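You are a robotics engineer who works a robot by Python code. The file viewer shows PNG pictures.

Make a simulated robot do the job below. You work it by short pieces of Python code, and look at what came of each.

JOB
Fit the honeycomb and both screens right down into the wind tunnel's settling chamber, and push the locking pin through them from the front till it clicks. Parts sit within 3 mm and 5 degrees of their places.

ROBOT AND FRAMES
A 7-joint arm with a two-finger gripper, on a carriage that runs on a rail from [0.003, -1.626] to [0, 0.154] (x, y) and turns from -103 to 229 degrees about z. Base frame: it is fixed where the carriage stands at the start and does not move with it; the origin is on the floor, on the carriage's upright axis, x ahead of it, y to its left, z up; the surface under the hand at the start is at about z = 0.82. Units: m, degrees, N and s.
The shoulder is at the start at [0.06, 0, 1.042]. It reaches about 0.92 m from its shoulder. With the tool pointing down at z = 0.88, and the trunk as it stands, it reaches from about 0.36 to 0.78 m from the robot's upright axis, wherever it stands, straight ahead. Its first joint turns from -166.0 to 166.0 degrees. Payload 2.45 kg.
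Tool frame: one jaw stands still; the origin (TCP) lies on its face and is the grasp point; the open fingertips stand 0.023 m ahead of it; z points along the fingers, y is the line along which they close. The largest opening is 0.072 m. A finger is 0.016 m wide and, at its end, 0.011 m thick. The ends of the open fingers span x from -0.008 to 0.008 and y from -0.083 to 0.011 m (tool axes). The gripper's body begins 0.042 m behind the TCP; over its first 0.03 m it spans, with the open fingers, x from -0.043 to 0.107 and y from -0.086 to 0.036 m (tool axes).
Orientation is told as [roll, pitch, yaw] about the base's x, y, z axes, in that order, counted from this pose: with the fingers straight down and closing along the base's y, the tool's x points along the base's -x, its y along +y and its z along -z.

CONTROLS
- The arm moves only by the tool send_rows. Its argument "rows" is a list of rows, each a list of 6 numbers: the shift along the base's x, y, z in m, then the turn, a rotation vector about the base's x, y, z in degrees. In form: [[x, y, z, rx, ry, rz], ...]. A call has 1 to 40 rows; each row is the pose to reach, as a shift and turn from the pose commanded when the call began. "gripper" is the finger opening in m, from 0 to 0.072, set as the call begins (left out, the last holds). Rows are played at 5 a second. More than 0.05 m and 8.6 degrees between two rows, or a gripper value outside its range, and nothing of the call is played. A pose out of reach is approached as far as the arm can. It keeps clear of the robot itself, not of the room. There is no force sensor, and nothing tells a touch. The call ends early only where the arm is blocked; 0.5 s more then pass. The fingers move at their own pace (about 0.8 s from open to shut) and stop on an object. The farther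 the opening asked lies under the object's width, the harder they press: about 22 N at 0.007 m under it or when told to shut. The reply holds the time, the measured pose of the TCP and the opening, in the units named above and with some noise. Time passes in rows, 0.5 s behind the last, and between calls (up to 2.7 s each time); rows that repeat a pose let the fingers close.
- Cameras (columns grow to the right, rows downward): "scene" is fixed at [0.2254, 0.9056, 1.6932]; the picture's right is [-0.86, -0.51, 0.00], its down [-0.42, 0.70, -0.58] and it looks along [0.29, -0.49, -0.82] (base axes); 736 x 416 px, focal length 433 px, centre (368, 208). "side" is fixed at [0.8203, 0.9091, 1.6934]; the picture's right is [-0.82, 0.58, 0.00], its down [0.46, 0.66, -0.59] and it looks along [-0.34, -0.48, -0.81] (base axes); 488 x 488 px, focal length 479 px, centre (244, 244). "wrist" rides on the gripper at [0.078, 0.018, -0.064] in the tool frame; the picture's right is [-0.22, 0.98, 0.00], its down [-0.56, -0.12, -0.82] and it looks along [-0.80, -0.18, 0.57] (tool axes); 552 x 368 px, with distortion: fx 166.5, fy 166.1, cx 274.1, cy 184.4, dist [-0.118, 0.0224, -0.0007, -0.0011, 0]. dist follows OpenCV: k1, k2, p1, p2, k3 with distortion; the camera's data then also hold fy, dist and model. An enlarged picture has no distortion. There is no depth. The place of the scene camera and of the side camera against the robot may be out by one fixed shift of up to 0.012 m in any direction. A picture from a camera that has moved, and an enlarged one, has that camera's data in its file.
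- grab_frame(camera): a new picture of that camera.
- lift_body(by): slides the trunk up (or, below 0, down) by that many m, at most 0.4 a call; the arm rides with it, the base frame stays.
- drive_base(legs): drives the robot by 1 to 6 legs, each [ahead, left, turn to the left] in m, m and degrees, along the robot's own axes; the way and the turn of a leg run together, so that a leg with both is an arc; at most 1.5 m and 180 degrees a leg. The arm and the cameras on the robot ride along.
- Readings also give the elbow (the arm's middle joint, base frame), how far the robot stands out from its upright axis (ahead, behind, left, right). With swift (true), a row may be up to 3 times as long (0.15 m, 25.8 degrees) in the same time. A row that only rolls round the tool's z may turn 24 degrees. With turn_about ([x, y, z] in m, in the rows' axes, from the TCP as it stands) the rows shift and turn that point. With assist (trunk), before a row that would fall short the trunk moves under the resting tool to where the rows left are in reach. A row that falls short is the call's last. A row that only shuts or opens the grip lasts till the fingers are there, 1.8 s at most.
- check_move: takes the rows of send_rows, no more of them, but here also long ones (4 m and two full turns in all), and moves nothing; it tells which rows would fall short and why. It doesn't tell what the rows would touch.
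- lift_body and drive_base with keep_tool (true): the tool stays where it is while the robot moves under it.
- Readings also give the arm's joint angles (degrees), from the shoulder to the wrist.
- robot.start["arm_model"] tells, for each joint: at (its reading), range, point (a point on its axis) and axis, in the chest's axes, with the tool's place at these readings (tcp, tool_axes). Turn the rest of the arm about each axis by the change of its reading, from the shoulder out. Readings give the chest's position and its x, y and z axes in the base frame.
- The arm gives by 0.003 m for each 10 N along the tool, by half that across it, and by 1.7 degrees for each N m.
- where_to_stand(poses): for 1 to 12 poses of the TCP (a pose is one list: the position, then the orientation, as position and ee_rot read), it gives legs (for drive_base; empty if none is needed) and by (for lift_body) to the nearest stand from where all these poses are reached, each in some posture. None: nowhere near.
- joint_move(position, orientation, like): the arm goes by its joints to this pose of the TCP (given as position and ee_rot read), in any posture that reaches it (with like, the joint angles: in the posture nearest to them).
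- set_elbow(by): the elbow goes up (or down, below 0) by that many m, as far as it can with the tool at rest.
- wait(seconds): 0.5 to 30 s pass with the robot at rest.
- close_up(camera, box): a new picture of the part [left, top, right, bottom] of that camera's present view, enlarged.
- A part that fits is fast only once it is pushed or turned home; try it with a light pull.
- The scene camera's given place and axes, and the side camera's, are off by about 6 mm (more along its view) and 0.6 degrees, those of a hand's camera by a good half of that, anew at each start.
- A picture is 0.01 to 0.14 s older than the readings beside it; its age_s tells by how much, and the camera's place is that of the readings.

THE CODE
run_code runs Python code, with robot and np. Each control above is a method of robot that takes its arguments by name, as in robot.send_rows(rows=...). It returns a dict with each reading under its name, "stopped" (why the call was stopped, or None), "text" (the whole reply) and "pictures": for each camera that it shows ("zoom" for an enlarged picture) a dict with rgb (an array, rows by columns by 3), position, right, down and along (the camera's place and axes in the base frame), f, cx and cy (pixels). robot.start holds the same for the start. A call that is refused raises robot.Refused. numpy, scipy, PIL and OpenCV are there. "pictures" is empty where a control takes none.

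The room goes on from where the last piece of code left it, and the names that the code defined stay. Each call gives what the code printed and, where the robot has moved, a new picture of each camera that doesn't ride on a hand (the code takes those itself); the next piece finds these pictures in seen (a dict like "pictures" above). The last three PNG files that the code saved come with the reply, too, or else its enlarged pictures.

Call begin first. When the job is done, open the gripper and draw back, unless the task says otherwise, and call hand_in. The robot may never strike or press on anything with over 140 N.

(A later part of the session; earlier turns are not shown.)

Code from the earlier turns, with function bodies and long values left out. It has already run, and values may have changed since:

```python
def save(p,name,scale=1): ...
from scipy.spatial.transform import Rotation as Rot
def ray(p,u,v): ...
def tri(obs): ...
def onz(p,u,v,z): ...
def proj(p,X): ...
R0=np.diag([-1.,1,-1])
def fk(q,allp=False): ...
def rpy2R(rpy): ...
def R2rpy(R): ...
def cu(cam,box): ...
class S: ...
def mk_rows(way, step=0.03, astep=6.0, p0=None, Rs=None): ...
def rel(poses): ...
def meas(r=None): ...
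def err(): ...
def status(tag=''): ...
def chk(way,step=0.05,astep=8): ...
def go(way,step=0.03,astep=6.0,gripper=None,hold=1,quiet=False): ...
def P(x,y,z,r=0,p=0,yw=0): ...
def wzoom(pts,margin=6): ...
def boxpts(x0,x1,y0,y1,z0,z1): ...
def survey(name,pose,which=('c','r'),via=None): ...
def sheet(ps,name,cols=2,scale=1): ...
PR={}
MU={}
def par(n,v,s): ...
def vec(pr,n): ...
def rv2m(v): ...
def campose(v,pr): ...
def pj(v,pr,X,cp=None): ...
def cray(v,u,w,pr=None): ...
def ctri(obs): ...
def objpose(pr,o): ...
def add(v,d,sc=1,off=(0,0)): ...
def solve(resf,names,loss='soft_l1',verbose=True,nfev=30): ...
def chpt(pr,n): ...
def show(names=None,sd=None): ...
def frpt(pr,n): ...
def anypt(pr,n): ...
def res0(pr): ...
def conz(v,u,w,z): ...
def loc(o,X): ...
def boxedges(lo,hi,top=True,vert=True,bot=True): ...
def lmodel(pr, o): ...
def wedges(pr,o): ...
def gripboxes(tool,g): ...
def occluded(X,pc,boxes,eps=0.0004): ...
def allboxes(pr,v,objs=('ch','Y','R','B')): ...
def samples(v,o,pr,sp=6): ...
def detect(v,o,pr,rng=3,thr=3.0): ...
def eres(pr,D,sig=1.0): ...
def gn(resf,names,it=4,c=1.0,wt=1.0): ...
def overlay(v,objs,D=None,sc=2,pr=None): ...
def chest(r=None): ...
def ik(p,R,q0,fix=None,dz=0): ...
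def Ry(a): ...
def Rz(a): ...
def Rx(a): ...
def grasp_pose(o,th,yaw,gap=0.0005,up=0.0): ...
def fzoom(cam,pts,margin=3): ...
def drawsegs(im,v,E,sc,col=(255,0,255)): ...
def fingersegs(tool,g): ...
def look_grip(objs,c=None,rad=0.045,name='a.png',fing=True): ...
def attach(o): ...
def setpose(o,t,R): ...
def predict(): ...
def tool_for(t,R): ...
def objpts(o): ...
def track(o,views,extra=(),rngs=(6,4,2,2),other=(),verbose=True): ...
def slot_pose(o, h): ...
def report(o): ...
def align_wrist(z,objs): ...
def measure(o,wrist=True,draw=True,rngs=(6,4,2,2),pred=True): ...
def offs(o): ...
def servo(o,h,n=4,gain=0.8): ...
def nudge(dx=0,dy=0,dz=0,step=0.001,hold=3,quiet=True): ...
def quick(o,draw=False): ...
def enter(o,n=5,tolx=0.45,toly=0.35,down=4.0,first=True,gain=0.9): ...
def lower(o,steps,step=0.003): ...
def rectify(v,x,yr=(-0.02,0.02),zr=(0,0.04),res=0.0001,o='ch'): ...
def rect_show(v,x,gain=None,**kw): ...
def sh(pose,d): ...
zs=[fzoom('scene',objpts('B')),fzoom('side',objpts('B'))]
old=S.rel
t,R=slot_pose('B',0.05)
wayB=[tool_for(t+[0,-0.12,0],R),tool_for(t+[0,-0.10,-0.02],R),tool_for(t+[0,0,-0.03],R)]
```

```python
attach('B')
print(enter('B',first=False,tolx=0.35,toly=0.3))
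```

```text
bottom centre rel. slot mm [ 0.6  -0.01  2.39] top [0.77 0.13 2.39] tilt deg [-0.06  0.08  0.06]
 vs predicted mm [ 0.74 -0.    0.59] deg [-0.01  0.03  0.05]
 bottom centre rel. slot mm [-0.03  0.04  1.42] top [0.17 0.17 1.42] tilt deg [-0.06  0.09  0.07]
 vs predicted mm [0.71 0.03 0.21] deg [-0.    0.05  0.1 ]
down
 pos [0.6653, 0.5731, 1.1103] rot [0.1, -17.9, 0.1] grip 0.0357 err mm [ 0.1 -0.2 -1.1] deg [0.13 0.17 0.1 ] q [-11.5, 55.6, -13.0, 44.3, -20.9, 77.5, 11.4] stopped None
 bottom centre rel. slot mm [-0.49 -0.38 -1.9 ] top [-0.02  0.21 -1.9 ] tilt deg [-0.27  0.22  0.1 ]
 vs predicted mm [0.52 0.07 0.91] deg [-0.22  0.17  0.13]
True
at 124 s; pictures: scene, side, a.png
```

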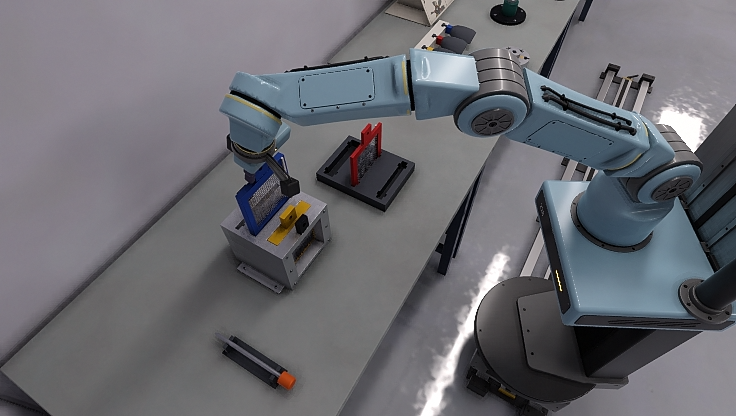

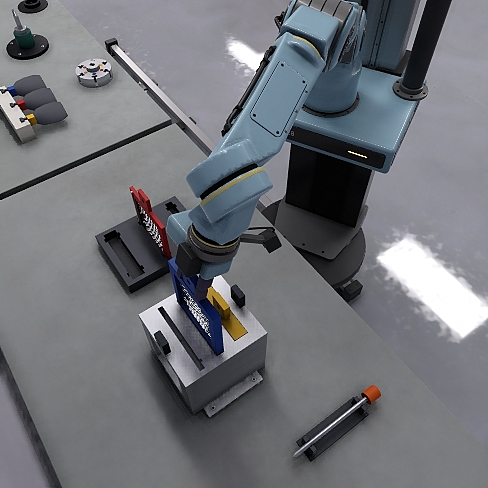

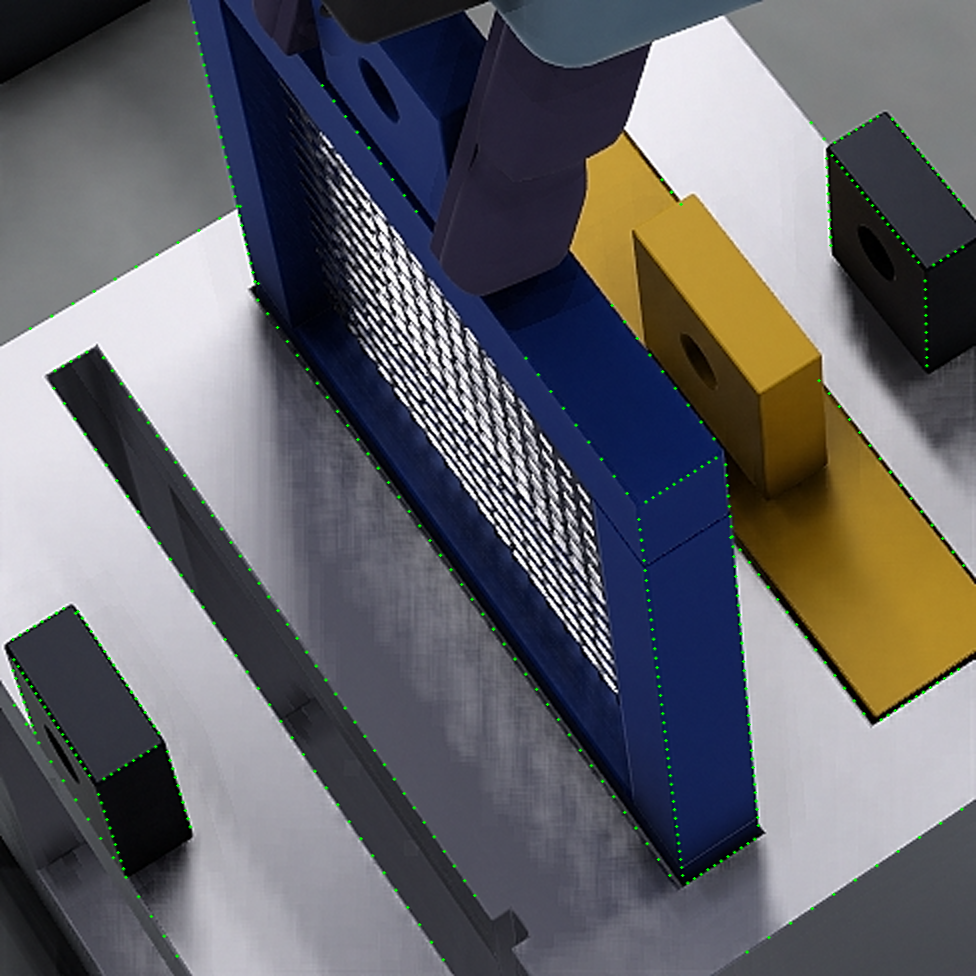

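```python
def lower(o,steps,step=0.0015,tol=2.0):
    for d in steps:
        nudge(0,0,-d,step=step,hold=1,quiet=False)
        if S.last['grip_width']<0.033: print('GRIP LOST');return False
        vs=quick(o)
        b,a=offs(o);pb=(S.p+S.R@S.rel[0]-objpose(PR,o)[0])*1000
        if abs(pb[2])>tol or np.abs(pb[:2]).max()>1.5: print('lagging',pb);return False
    return True
print(lower('B',[3]*9))
```

```text
pos [0.6645, 0.5739, 1.1082] rot [0.1, -18.0, 0.2] grip 0.0357 err mm [-0.7  0.6 -0.2] deg [0.13 0.07 0.2 ] q [-11.6, 55.5, -12.9, 45.0, -20.7, 76.7, 11.8] stopped None
 bottom centre rel. slot mm [-0.63 -0.6  -4.68] top [-0.4  -0.08 -4.68] tilt deg [-0.24  0.1   0.07]
 vs predicted mm [ 0.14 -0.22  1.13] deg [-0.19  0.06  0.11]
 pos [0.6663, 0.573, 1.1051] rot [0.1, -17.9, 0.2] grip 0.0357 err mm [ 1.1 -0.3 -0.3] deg [0.13 0.17 0.2 ] q [-11.5, 55.7, -12.9, 45.1, -20.5, 76.4, 11.9] stopped None
 bottom centre rel. slot mm [-0.6  -0.37 -7.69] top [-0.12  0.23 -7.69] tilt deg [-0.28  0.22  0.09]
 vs predicted mm [0.42 0.1  1.12] deg [-0.22  0.18  0.12]
 pos [0.6637, 0.5721, 1.1019] rot [0.2, -17.9, 0.1] grip 0.0357 err mm [-1.5 -1.2 -0.5] deg [0.23 0.17 0.13] q [-11.6, 55.5, -12.8, 46.1, -20.3, 75.3, 12.5] stopped None
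 bottom centre rel. slot mm [ -0.6   -0.78 -10.57] top [ -0.26  -0.13 -10.57] tilt deg [-0.3   0.15  0.07]
 vs predicted mm [ 0.28 -0.27  1.24] deg [-0.25  0.11  0.1 ]
 pos [0.666, 0.5728, 1.0991] rot [0.1, -17.8, 0.1] grip 0.0357 err mm [ 0.8 -0.5 -0.3] deg [0.13 0.27 0.1 ] q [-11.6, 55.8, -12.8, 46.1, -20.2, 75.0, 12.6] stopped None
 bottom centre rel. slot mm [ -0.61  -0.61 -14.07] top [ -0.27  -0.02 -14.07] tilt deg [-0.27  0.15  0.08]
 vs predicted mm [ 0.28 -0.16  0.74] deg [-0.22  0.11  0.11]
 pos [0.6647, 0.5719, 1.0968] rot [0.1, -17.8, 0.1] grip 0.0357 err mm [-0.5 -1.4  0.4] deg [0.13 0.27 0.1 ] q [-11.6, 55.9, -12.7, 46.3, -20.1, 74.8, 12.7] stopped None
 bottom centre rel. slot mm [ -0.48  -0.53 -16.14] top [  0.05   0.13 -16.14] tilt deg [-0.31  0.24  0.08]
 vs predicted mm [0.6  0.   1.67] deg [-0.25  0.2   0.11]
 pos [0.6651, 0.5727, 1.0927] rot [0.1, -17.8, 0.1] grip 0.0357 err mm [-0.1 -0.6 -0.7] deg [0.13 0.27 0.1 ] q [-11.6, 55.9, -12.7, 46.9, -19.9, 74.0, 13.0] stopped None
 bottom centre rel. slot mm [ -0.61  -0.75 -19.6 ] top [ -0.19  -0.11 -19.6 ] tilt deg [-0.29  0.19  0.09]
 vs predicted mm [ 0.36 -0.25  1.21] deg [-0.24  0.15  0.13]
 pos [0.6646, 0.5725, 1.0902] rot [0.1, -17.8, 0.1] grip 0.0357 err mm [-0.6 -0.8 -0.2] deg [0.13 0.27 0.1 ] q [-11.6, 56.0, -12.7, 47.0, -19.8, 73.6, 13.2] stopped None
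 bottom centre rel. slot mm [ -0.31  -0.47 -22.13] top [  0.15   0.18 -22.14] tilt deg [-0.3   0.21  0.1 ]
 vs predicted mm [0.7  0.05 1.67] deg [-0.25  0.17  0.13]
 pos [0.6635, 0.5719, 1.087] rot [0.1, -18.0, 0.1] grip 0.0357 err mm [-1.7 -1.4 -0.4] deg [0.13 0.07 0.1 ] q [-11.7, 55.9, -12.6, 48.0, -19.5, 72.5, 13.7] stopped None
 bottom centre rel. slot mm [ -0.69  -0.83 -26.16] top [ -0.23  -0.13 -26.17] tilt deg [-0.32  0.21  0.05]
 vs predicted mm [ 0.32 -0.26  0.64] deg [-0.27  0.17  0.09]
 pos [0.6642, 0.5737, 1.084] rot [0.1, -17.9, 0.1] grip 0.0357 err mm [-1.   0.4 -0.4] deg [0.13 0.17 0.1 ] q [-11.7, 56.1, -12.6, 47.9, -19.5, 72.4, 13.7] stopped None
 bottom centre rel. slot mm [ -0.65  -0.63 -28.71] top [ -0.2   -0.03 -28.72] tilt deg [-0.28  0.21  0.09]
 vs predicted mm [ 0.36 -0.16  1.09] deg [-0.23  0.16  0.12]
True
at 131 s; pictures: scene, side, a.png
```

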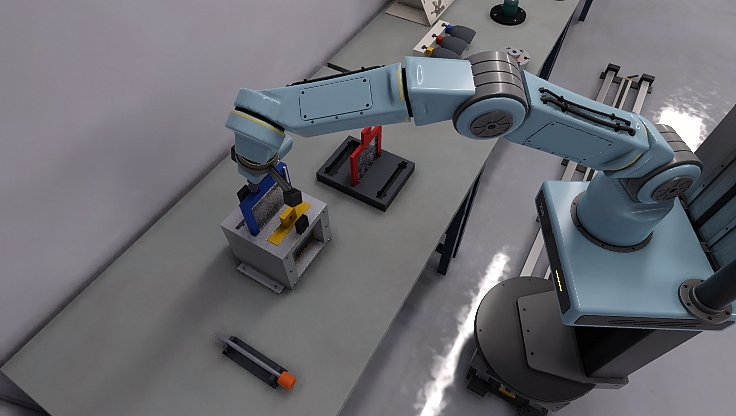

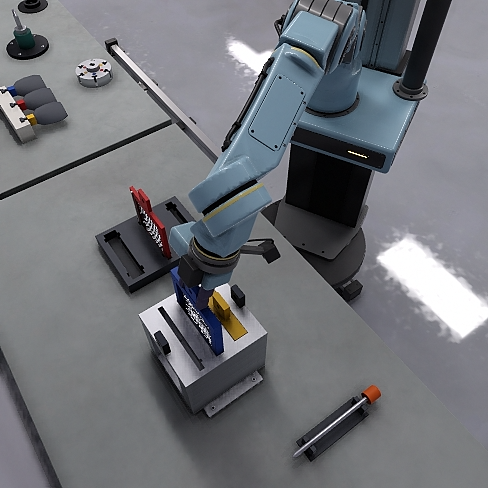

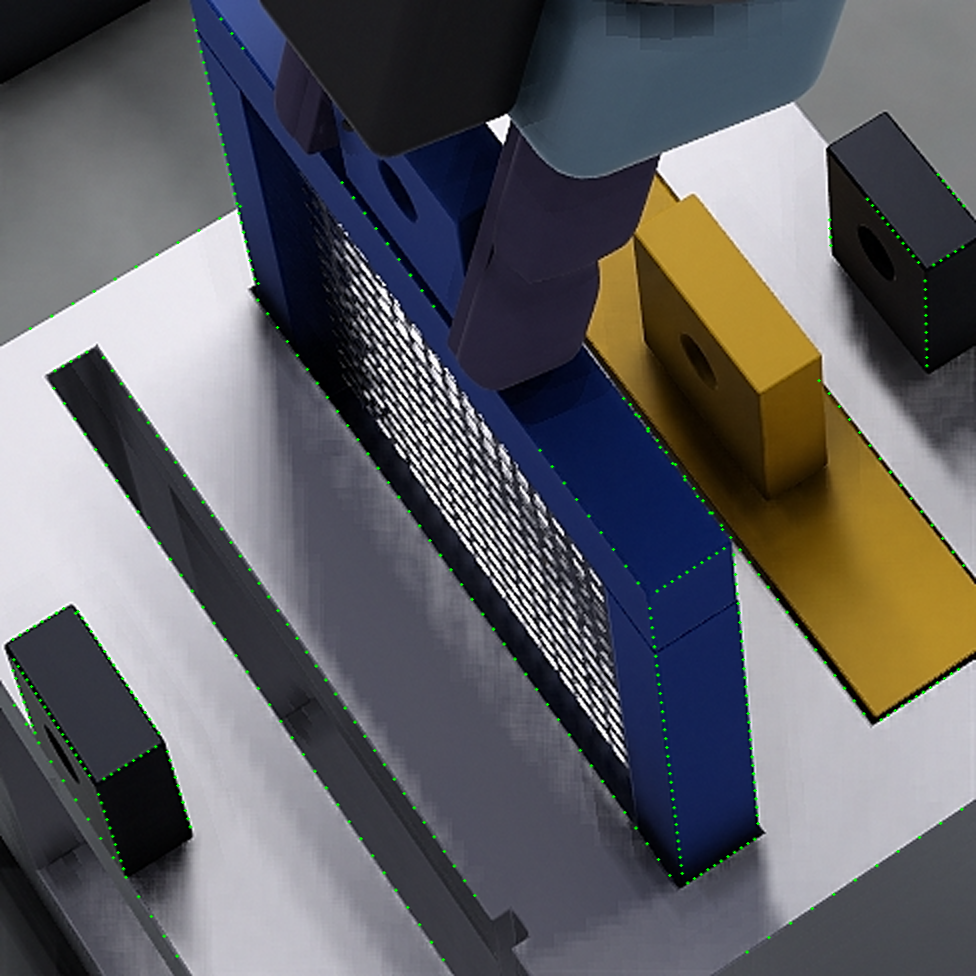

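```python
nudge(0.2,0.2,-2,hold=0)
print(lower('B',[10]*8+[6],step=0.002,tol=2.5))
vs=measure('B',wrist=False)
```

```text
pos [0.6649, 0.5736, 1.0726] rot [0.1, -17.9, 0.1] grip 0.0357 err mm [-0.5  0.1  0.2] deg [0.13 0.17 0.1 ] q [-11.7, 56.6, -12.4, 49.2, -18.9, 70.3, 14.7] stopped None
 bottom centre rel. slot mm [ -0.38  -0.58 -41.27] top [ -0.04  -0.05 -41.27] tilt deg [-0.25  0.16  0.07]
 vs predicted mm [ 0.33 -0.38  0.54] deg [-0.19  0.11  0.11]
 pos [0.6651, 0.5729, 1.0615] rot [0.1, -17.9, 0.1] grip 0.0357 err mm [-0.3 -0.6 -0.9] deg [0.13 0.17 0.1 ] q [-11.7, 57.1, -12.3, 50.0, -18.5, 68.8, 15.3] stopped None
 bottom centre rel. slot mm [  0.02  -0.28 -51.31] top [  0.4    0.11 -51.31] tilt deg [-0.18  0.18  0.06]
 vs predicted mm [ 0.78 -0.21  0.5 ] deg [-0.13  0.13  0.09]
 pos [0.6642, 0.5741, 1.052] rot [0.1, -17.9, 0.1] grip 0.0357 err mm [-1.2  0.6 -0.4] deg [0.13 0.17 0.1 ] q [-11.8, 57.4, -12.2, 51.1, -18.0, 67.1, 16.2] stopped None
 bottom centre rel. slot mm [ -0.57   0.07 -61.44] top [ -0.33   0.48 -61.44] tilt deg [-0.19  0.11  0.04]
 vs predicted mm [0.05 0.15 0.37] deg [-0.13  0.06  0.07]
 pos [0.6641, 0.5724, 1.0422] rot [0.1, -18.0, 0.0] grip 0.0357 err mm [-1.3 -1.1 -0.2] deg [0.13 0.07 0.  ] q [-11.9, 57.7, -12.1, 52.1, -17.6, 65.3, 16.9] stopped None
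 bottom centre rel. slot mm [ -0.92  -0.57 -70.64] top [ -0.3    0.38 -70.64] tilt deg [-0.44  0.28 -0.01]
 vs predicted mm [0.1  0.06 1.17] deg [-0.39  0.24  0.02]
 pos [0.6657, 0.5731, 1.0318] rot [0.1, -17.9, 0.2] grip 0.0357 err mm [ 0.3 -0.4 -0.6] deg [0.13 0.17 0.2 ] q [-11.8, 58.5, -12.0, 52.3, -17.3, 64.3, 17.3] stopped None
 bottom centre rel. slot mm [ -0.36  -0.06 -81.4 ] top [  0.19   0.64 -81.41] tilt deg [-0.32  0.25  0.05]
 vs predicted mm [0.59 0.32 0.41] deg [-0.27  0.21  0.08]
 pos [0.6658, 0.5726, 1.0235] rot [0.1, -17.9, 0.2] grip 0.0357 err mm [ 0.4 -0.9  1.1] deg [0.13 0.17 0.2 ] q [-11.8, 58.9, -11.9, 53.2, -16.9, 62.7, 18.0] stopped None
 bottom centre rel. slot mm [ -0.52  -0.32 -91.28] top [ -0.21   0.23 -91.28] tilt deg [-0.25  0.15  0.01]
 vs predicted mm [ 0.2  -0.09  0.53] deg [-0.2   0.1   0.05]
 pos [0.6662, 0.5739, 1.0124] rot [0.1, -17.9, 0.2] grip 0.0357 err mm [ 0.8  0.4 -0. ] deg [0.13 0.17 0.2 ] q [-11.8, 59.5, -11.8, 53.7, -16.5, 61.4, 18.6] stopped None
 bottom centre rel. slot mm [   0.05   -0.31 -101.36] top [   0.24    0.14 -101.36] tilt deg [-0.21  0.09  0.01]
 vs predicted mm [ 0.66 -0.17  0.45] deg [-0.16  0.04  0.05]
 pos [0.6646, 0.5726, 1.0023] rot [0.1, -17.9, 0.2] grip 0.0357 err mm [-0.8 -0.9 -0.1] deg [0.13 0.17 0.2 ] q [-11.8, 60.0, -11.8, 54.3, -16.1, 60.1, 19.2] stopped None
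 bottom centre rel. slot mm [   0.24    0.47 -111.14] top [   0.11   -0.12 -111.14] tilt deg [ 0.27 -0.06 -0.01]
 vs predicted mm [ 0.53 -0.43  0.67] deg [ 0.32 -0.1   0.03]
 pos [0.6641, 0.5724, 0.9964] rot [0.1, -17.9, 0.2] grip 0.0357 err mm [-1.3 -1.1 -0. ] deg [0.13 0.17 0.2 ] q [-11.8, 60.5, -11.7, 54.4, -15.9, 59.4, 19.5] stopped None
 bottom centre rel. slot mm [   0.66    0.14 -116.89] top [   0.24    0.15 -116.89] tilt deg [-0.   -0.19 -0.04]
 vs predicted mm [ 0.67 -0.16  0.92] deg [ 0.05 -0.23 -0.  ]
True
 bottom centre rel. slot mm [   0.57    0.14 -116.89] top [   0.24    0.15 -116.89] tilt deg [-0.   -0.15 -0.04]
 vs predicted mm [ 0.67 -0.16  0.92] deg [ 0.05 -0.19 -0.  ]
at 143 s; pictures: scene, side, a.png, b.png
```

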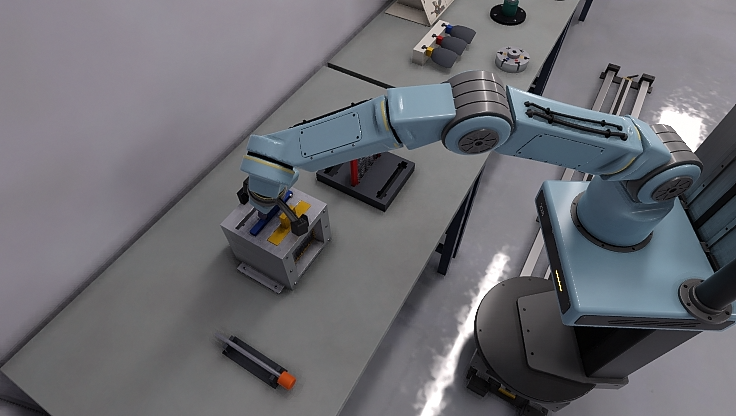

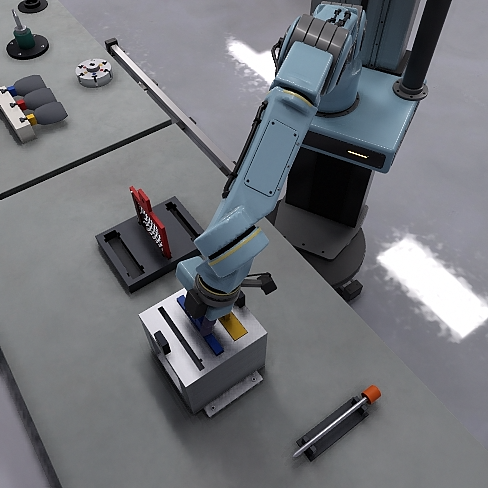

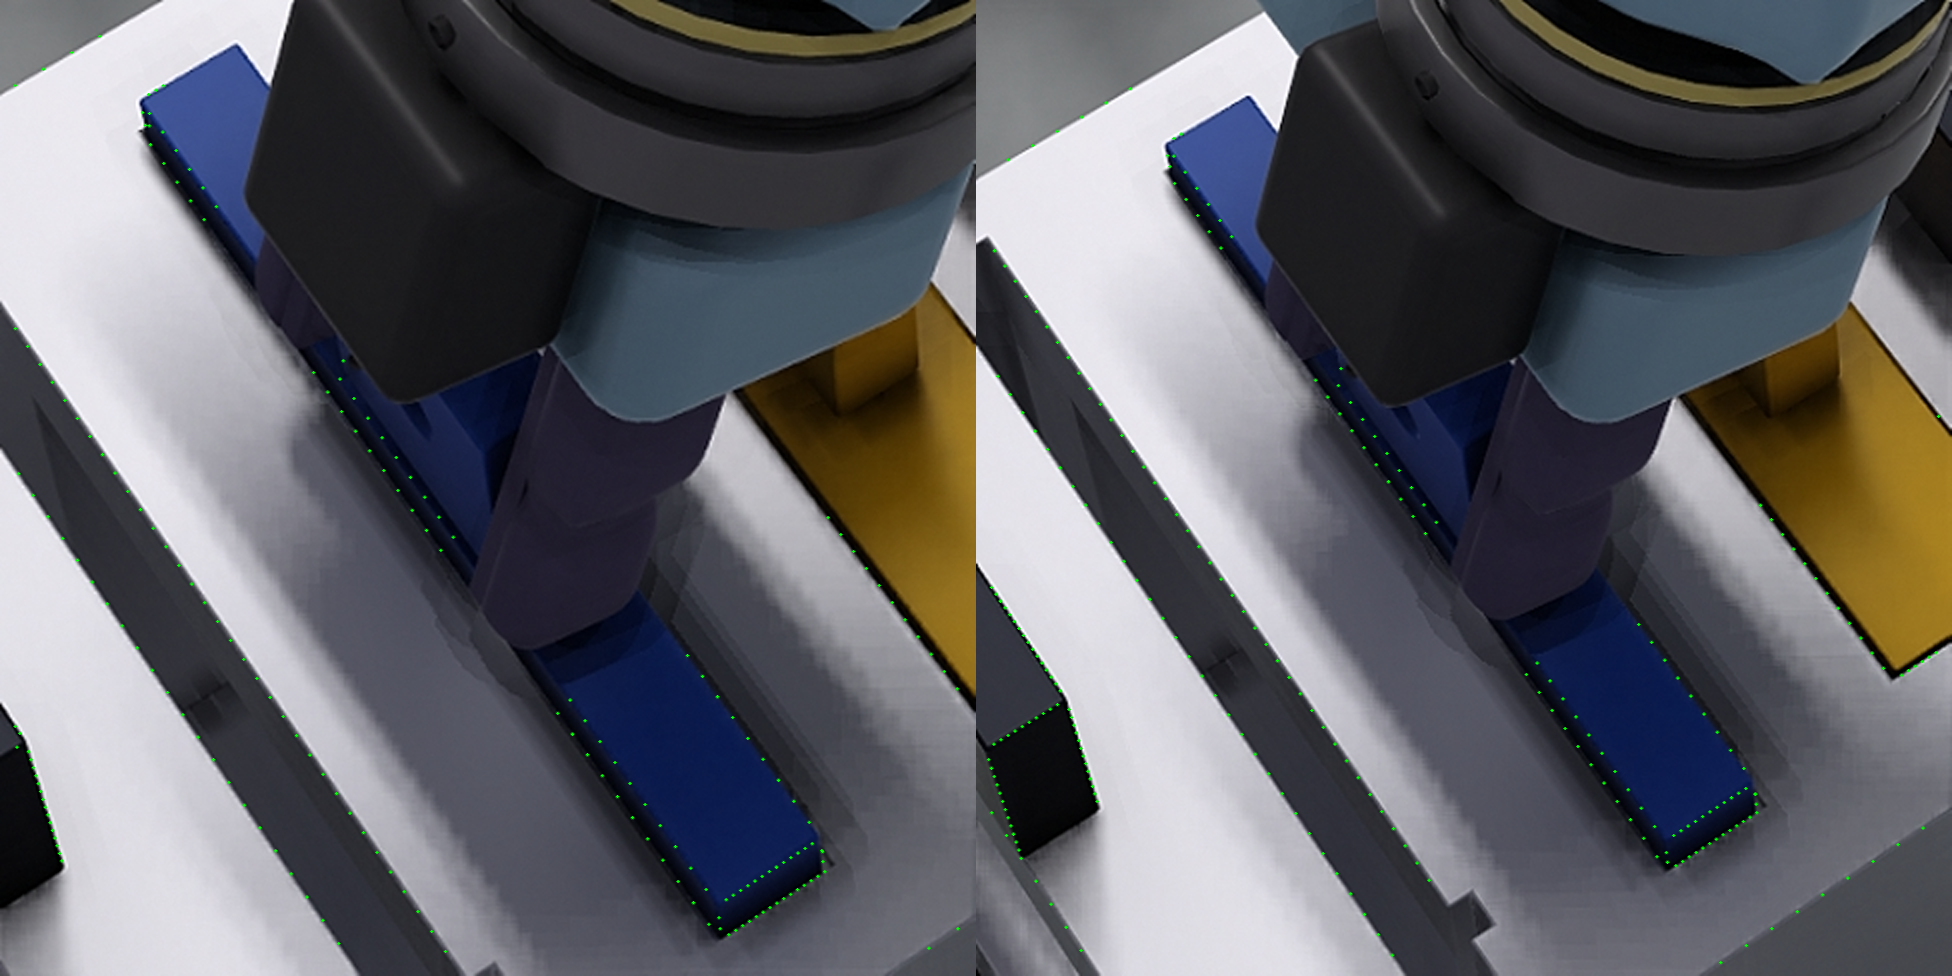

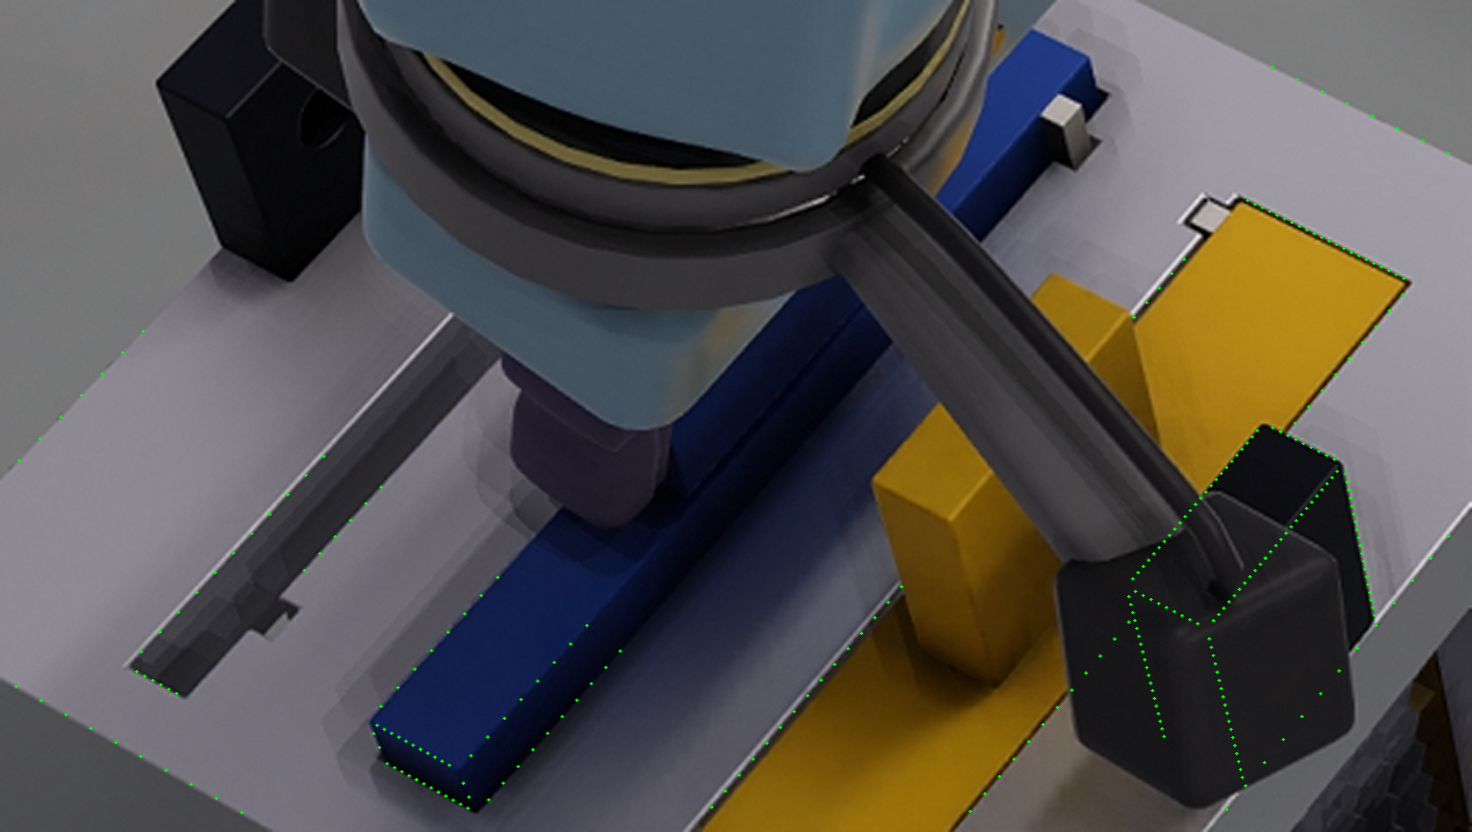

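```python
nudge(0,0,-6,step=0.0015,hold=1,quiet=False);vs=quick('B')
nudge(0,0,-4,step=0.001,hold=2,quiet=False)
setpose('B',*slot_pose('B',-0.125));vs=measure('B',wrist=False,pred=False)
```

```text
pos [0.6644, 0.5722, 0.9897] rot [0.1, -17.9, 0.2] grip 0.0357 err mm [-1.  -1.3 -0.7] deg [0.13 0.17 0.2 ] q [-11.8, 60.8, -11.7, 54.8, -15.7, 58.5, 19.9] stopped None
 bottom centre rel. slot mm [   1.25    2.37 -123.82] top [   0.58    1.47 -123.82] tilt deg [ 0.41 -0.31  0.6 ]
 vs predicted mm [ 1.01  1.16 -0.01] deg [ 0.46 -0.36  0.63]
 pos [0.6653, 0.5737, 0.9884] rot [0.0, -18.0, 0.2] grip 0.0357 err mm [-0.1  0.2  2. ] deg [0.04 0.07 0.17] q [-11.8, 61.0, -11.7, 54.9, -15.7, 58.3, 20.0] stopped None
 bottom centre rel. slot mm [   2.24   -1.1  -124.53] top [   0.91   -0.09 -124.54] tilt deg [-0.46 -0.61  0.08]
 vs predicted mm [ 0.91 -0.09  0.46] deg [-0.46 -0.61  0.08]
at 146 s; pictures: scene, side, a.png, b.png
```

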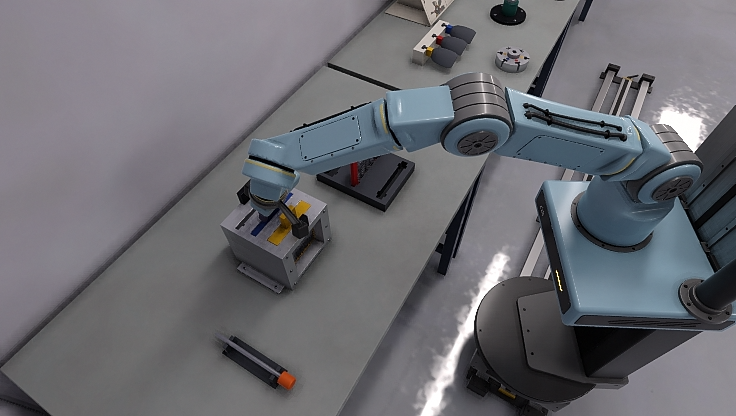

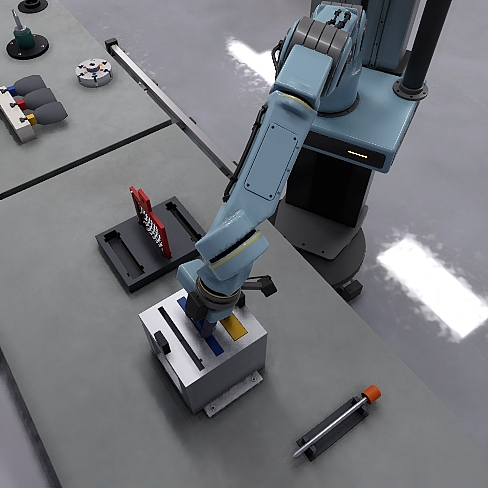

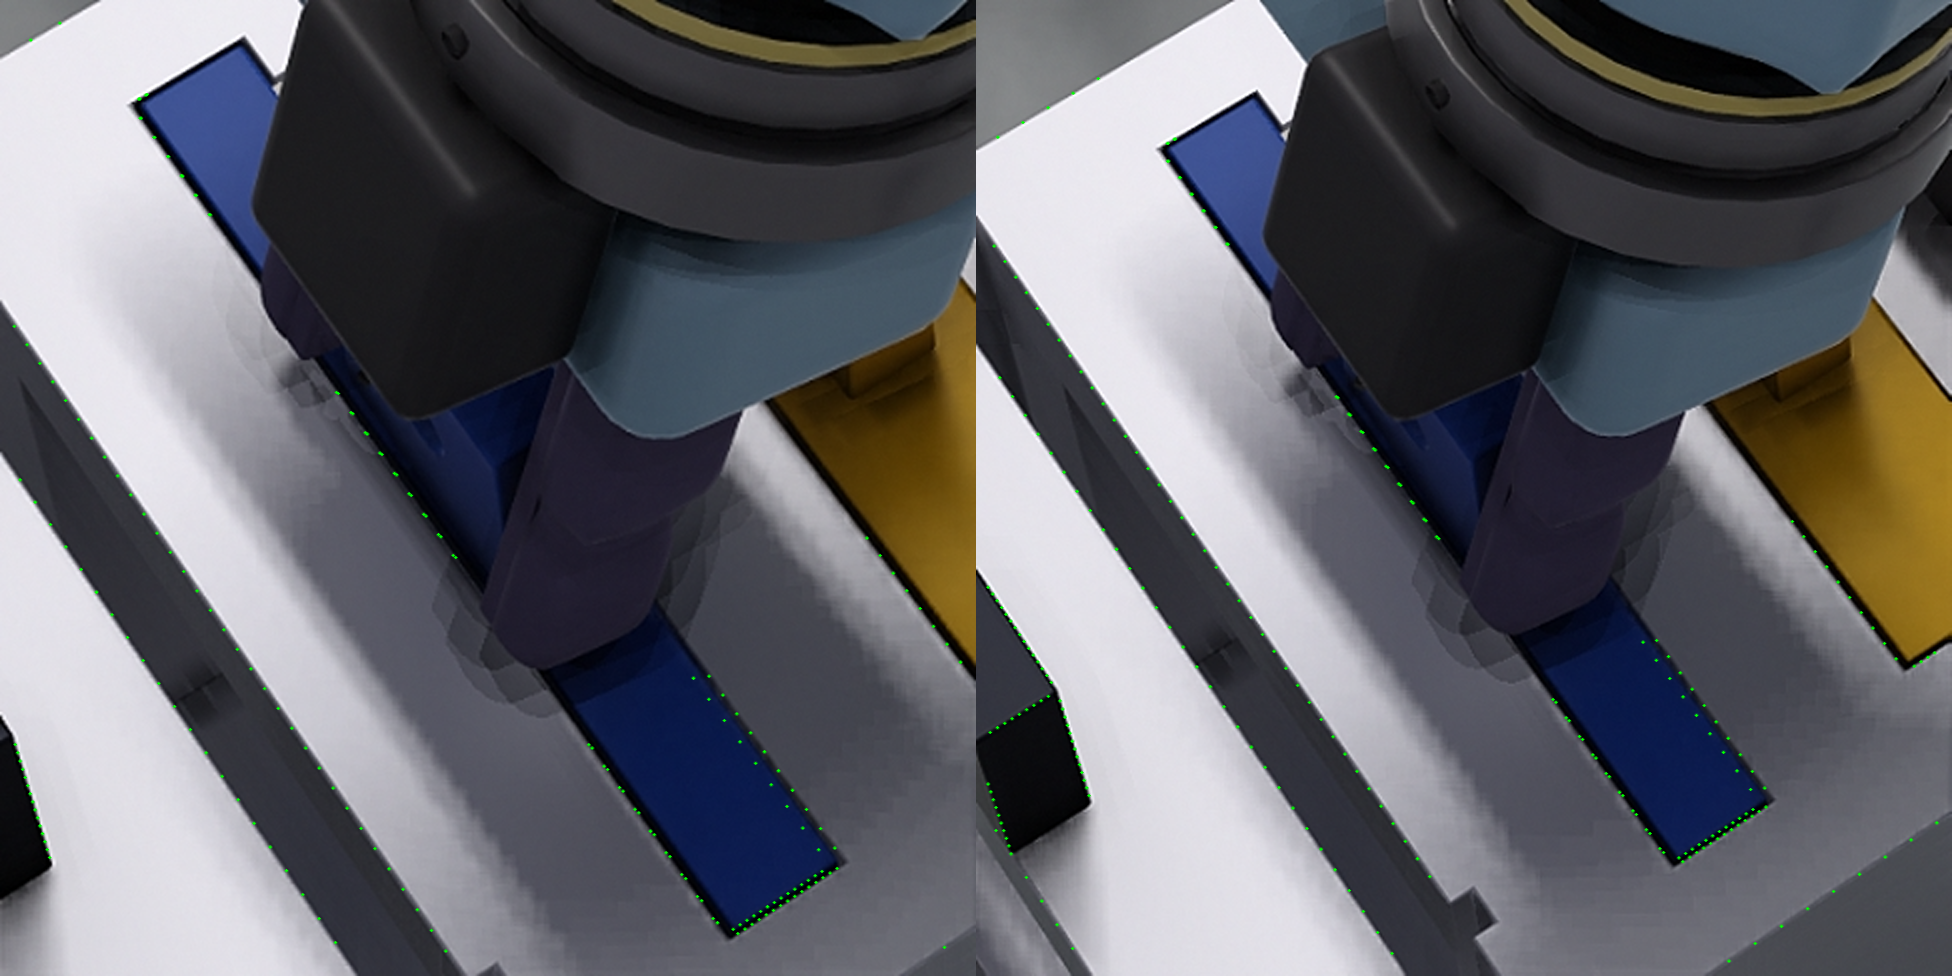

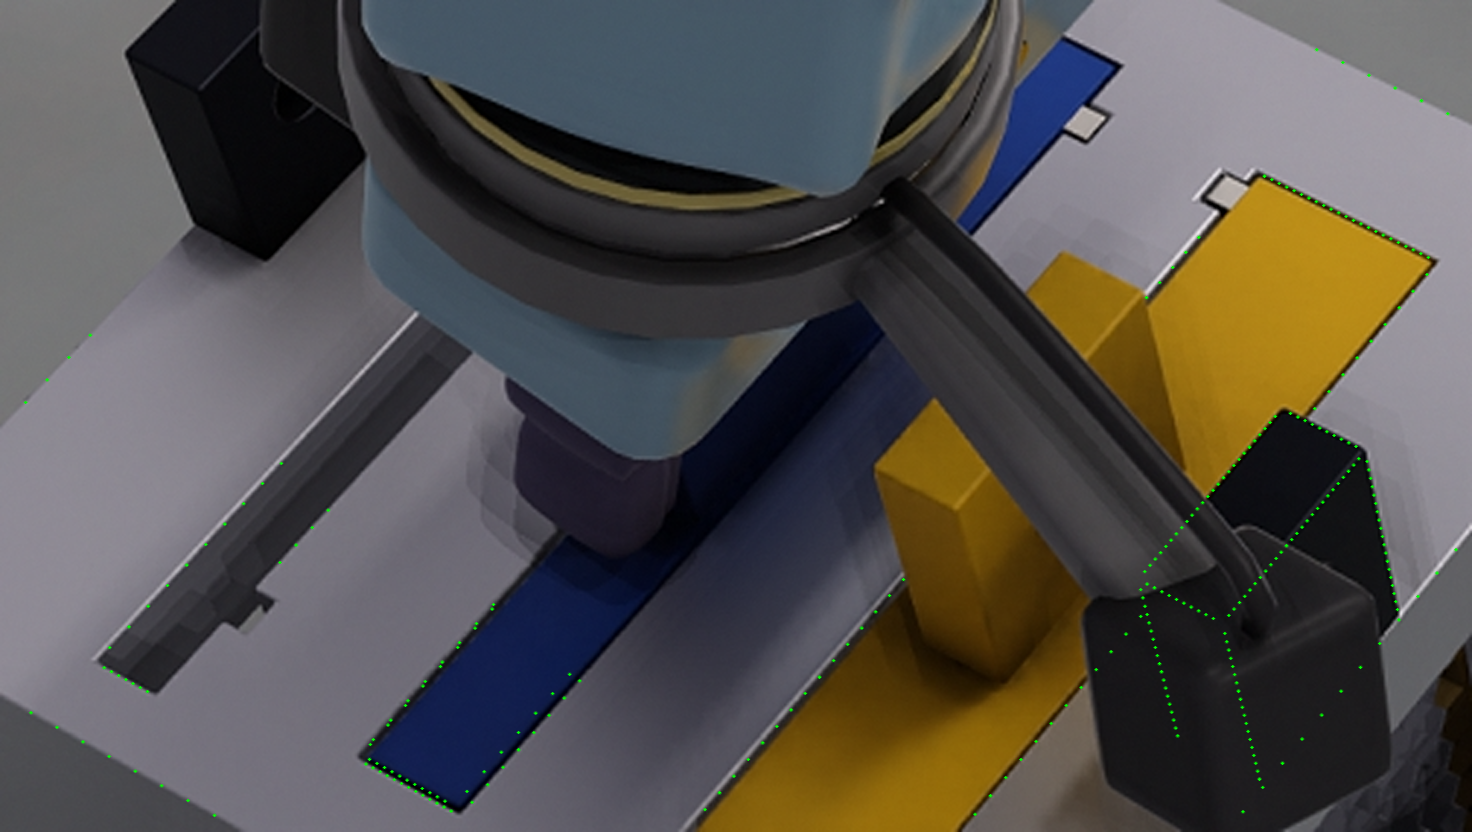

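```python
setpose('B',*slot_pose('B',-0.125))
nudge(0,0,1.5,hold=1)
go([(S.p,S.R)],gripper=0.052,hold=3)
go([(S.p+[0,0.004,0.002],S.R)],step=0.002,hold=0,quiet=True)
go([(S.p+[0,0,0.07],S.R)],step=0.012,hold=0)
way=[(np.array([0.62,0.40,1.08]),Ry(5)@R0),grasp_pose('R',30,0,0.005,0.06),grasp_pose('R',30,0,0.005,0.025)]
t=chk(way+[grasp_pose('R',30,0,0.005,0.0),grasp_pose('R',30,0,0.005,0.05)]);print(t)
if 'every row is in reach' in t:
    go(way[:2],step=0.025,astep=5,hold=0);go(way[2:],step=0.012,hold=2)
    zs=look_grip('R')
```

```text
pos [0.6651, 0.5729, 0.9868] rot [0.0, -18.0, 0.2] grip 0.0514 err mm [-0.3 -0.6 -1.1] deg [0.04 0.07 0.17] q [-11.9, 61.0, -11.7, 55.0, -15.6, 58.0, 20.1] stopped None
 pos [0.6658, 0.5762, 1.058] rot [0.0, -18.0, 0.2] grip 0.0514 err mm [ 0.4 -1.3 -1.9] deg [0.04 0.07 0.17] q [-12.0, 57.7, -12.6, 49.2, -18.4, 69.1, 15.5] stopped None
every row is in reach
 pos [0.6162, 0.2857, 1.042] rot [0.1, 30.0, -0.1] grip 0.0514 err mm [-2.  -1.2 -0.5] deg [ 0.09  0.   -0.31] q [16.5, 55.0, -5.6, 60.0, -30.8, 116.9, -33.3] stopped None
 pos [0.6171, 0.2854, 1.0076] rot [-0.1, 30.1, 0.0] grip 0.0514 err mm [-1.1 -1.5  0.1] deg [-0.09  0.1  -0.11] q [16.5, 57.3, -5.5, 61.5, -27.7, 111.3, -30.6] stopped None
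at 155 s; pictures: scene, side, a.png, b.png, c.png
```

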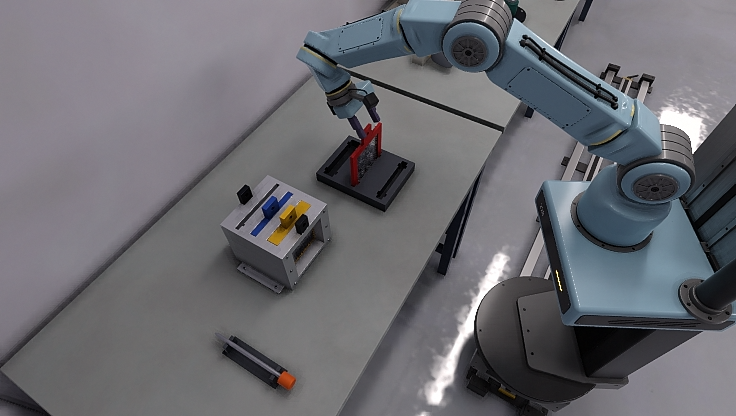

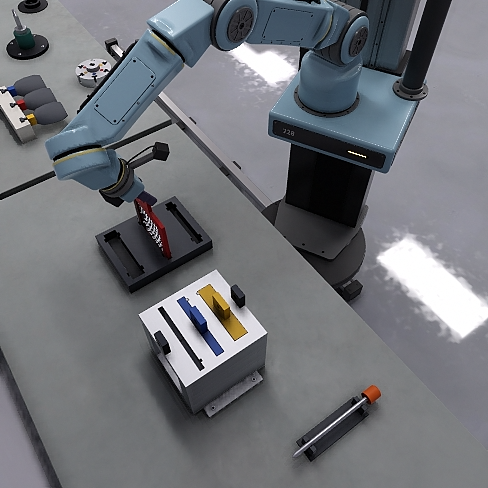

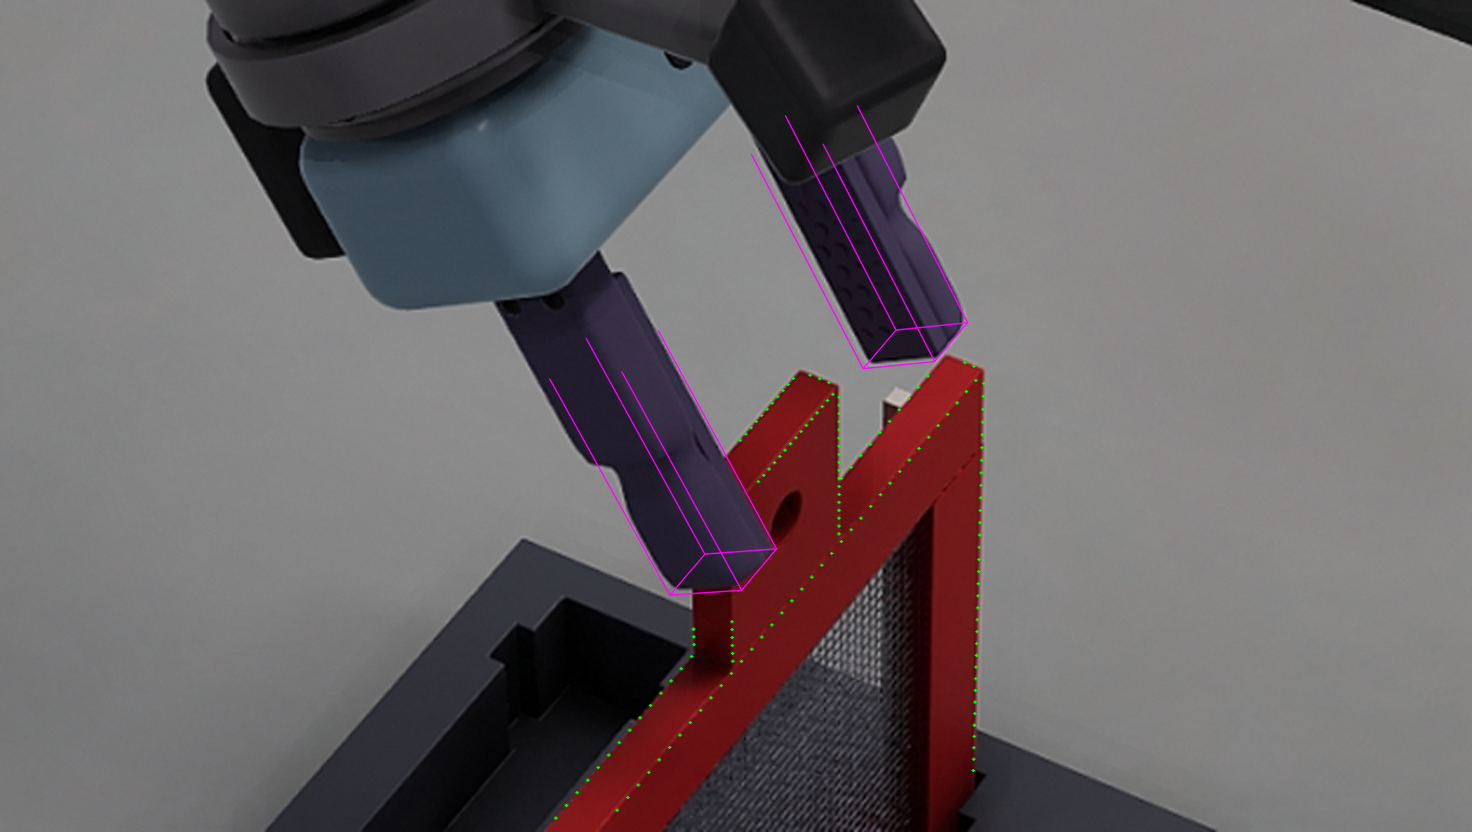

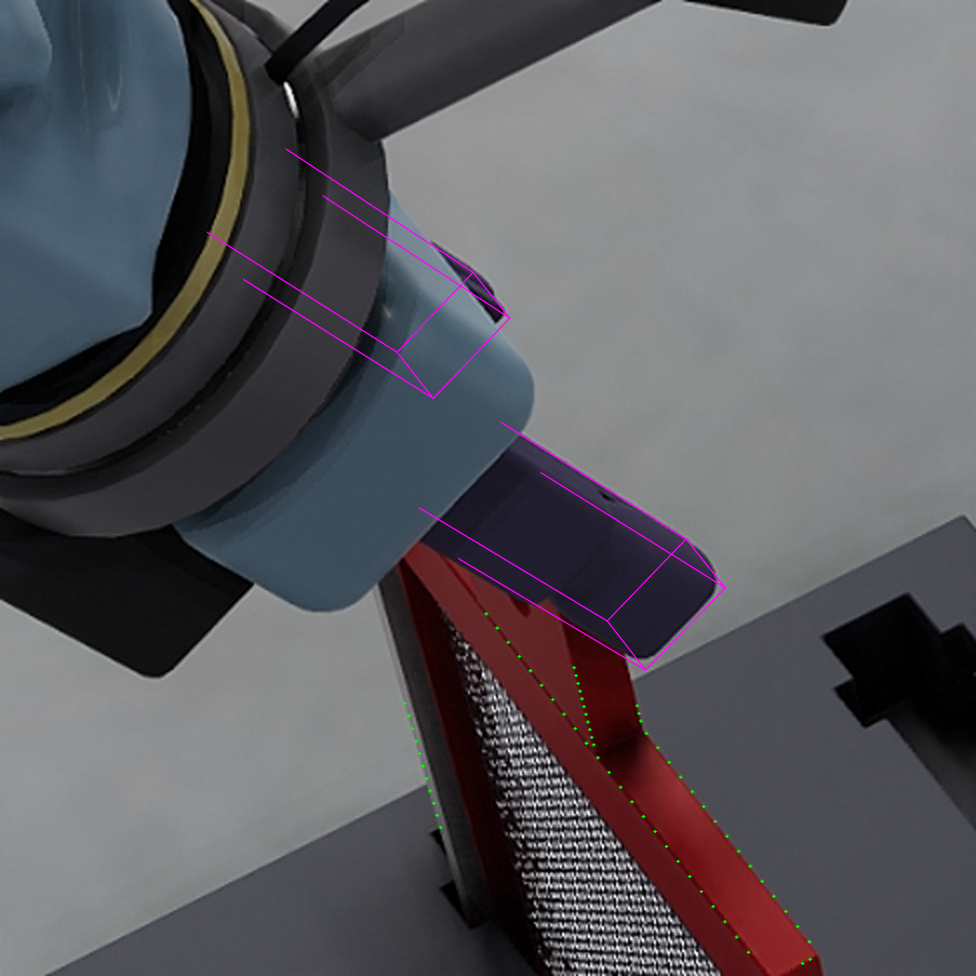

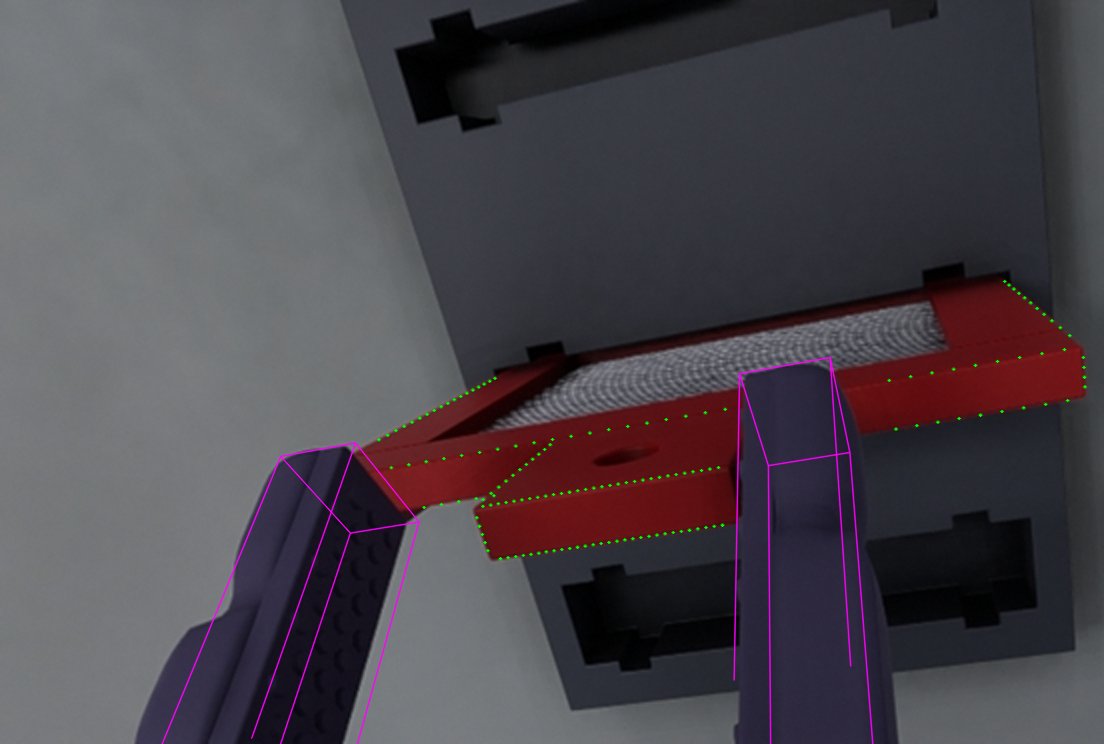

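```python
go([sh(grasp_pose('R',30,0,0.005,0.0),[0.9,0,-0.5])],step=0.008,hold=1)
go([sh(grasp_pose('R',30,0,0.0023,0.0),[0.9,0,-0.5])],step=0.002,hold=2)
go([(S.p,S.R)],gripper=0.0,hold=6)
zs=look_grip('R')
if abs(S.last['grip_width']-0.0357)<0.001:
    attach('R')
    go([(S.p+[0,0,0.01],S.R)],step=0.003,hold=0)
    go([(S.p+[0,0,0.042],S.R)],step=0.008,hold=3)
    predict()
    zs=[fzoom('scene',objpts('R')),fzoom('side',objpts('R'))]
    track('R',zs,['RH'],rngs=(8,5,3,2));show([n for n in PR if n[0]=='R'])
    old=S.rel;attach('R');print((S.rel[0]-old[0])*1000,np.degrees(Rot.from_matrix(S.rel[1]@old[1].T).as_rotvec()))
    save({'rgb':overlay(zs[0],'R')},'a.png');save({'rgb':overlay(zs[1],'R')},'b.png')
```

```text
pos [0.6191, 0.2858, 0.9822] rot [-0.1, 30.1, 0.0] grip 0.0514 err mm [ 0.  -1.1  0.2] deg [-0.09  0.1  -0.11] q [16.5, 59.4, -5.4, 61.9, -26.0, 107.9, -29.1] stopped None
 pos [0.6201, 0.2832, 0.9821] rot [-0.1, 30.0, -0.1] grip 0.0514 err mm [ 1.  -1.   0.1] deg [-0.09 -0.   -0.21] q [16.7, 59.3, -5.4, 61.9, -26.0, 107.9, -29.3] stopped None
 pos [0.6202, 0.283, 0.982] rot [0.1, 30.0, -0.1] grip 0.0353 err mm [ 1.1 -1.2  0. ] deg [ 0.09  0.   -0.31] q [16.8, 59.3, -5.4, 61.9, -26.0, 107.9, -29.4] stopped None
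 pos [0.6182, 0.2836, 0.9922] rot [0.1, 30.0, -0.1] grip 0.0353 err mm [-0.9 -0.6  0.2] deg [ 0.09  0.   -0.31] q [16.7, 58.5, -5.4, 61.8, -26.7, 109.2, -29.9] stopped None
 pos [0.6199, 0.2829, 1.0333] rot [0.1, 30.0, -0.1] grip 0.0353 err mm [ 0.8 -1.3 -0.7] deg [ 0.09  0.   -0.31] q [16.7, 55.8, -5.6, 60.1, -30.2, 115.6, -32.8] stopped None
track R 315 med 0.15 sd mm [np.float64(0.08), np.float64(0.16), np.float64(0.18)]
R_t0 613.63; R_t1 264.74; R_t2 1005.96; R_r0 0.88; R_r1 0.37; R_r2 3.36; RT 3.92; RL 67.81; Rtt 3.82; Rtw 17.64; Rth 35.91; RH 124.83
[-0.2672  0.8446  0.6961] [ 0.0217  0.0567 -0.0014]
at 162 s; pictures: scene, side, c.png, a.png, b.png
```

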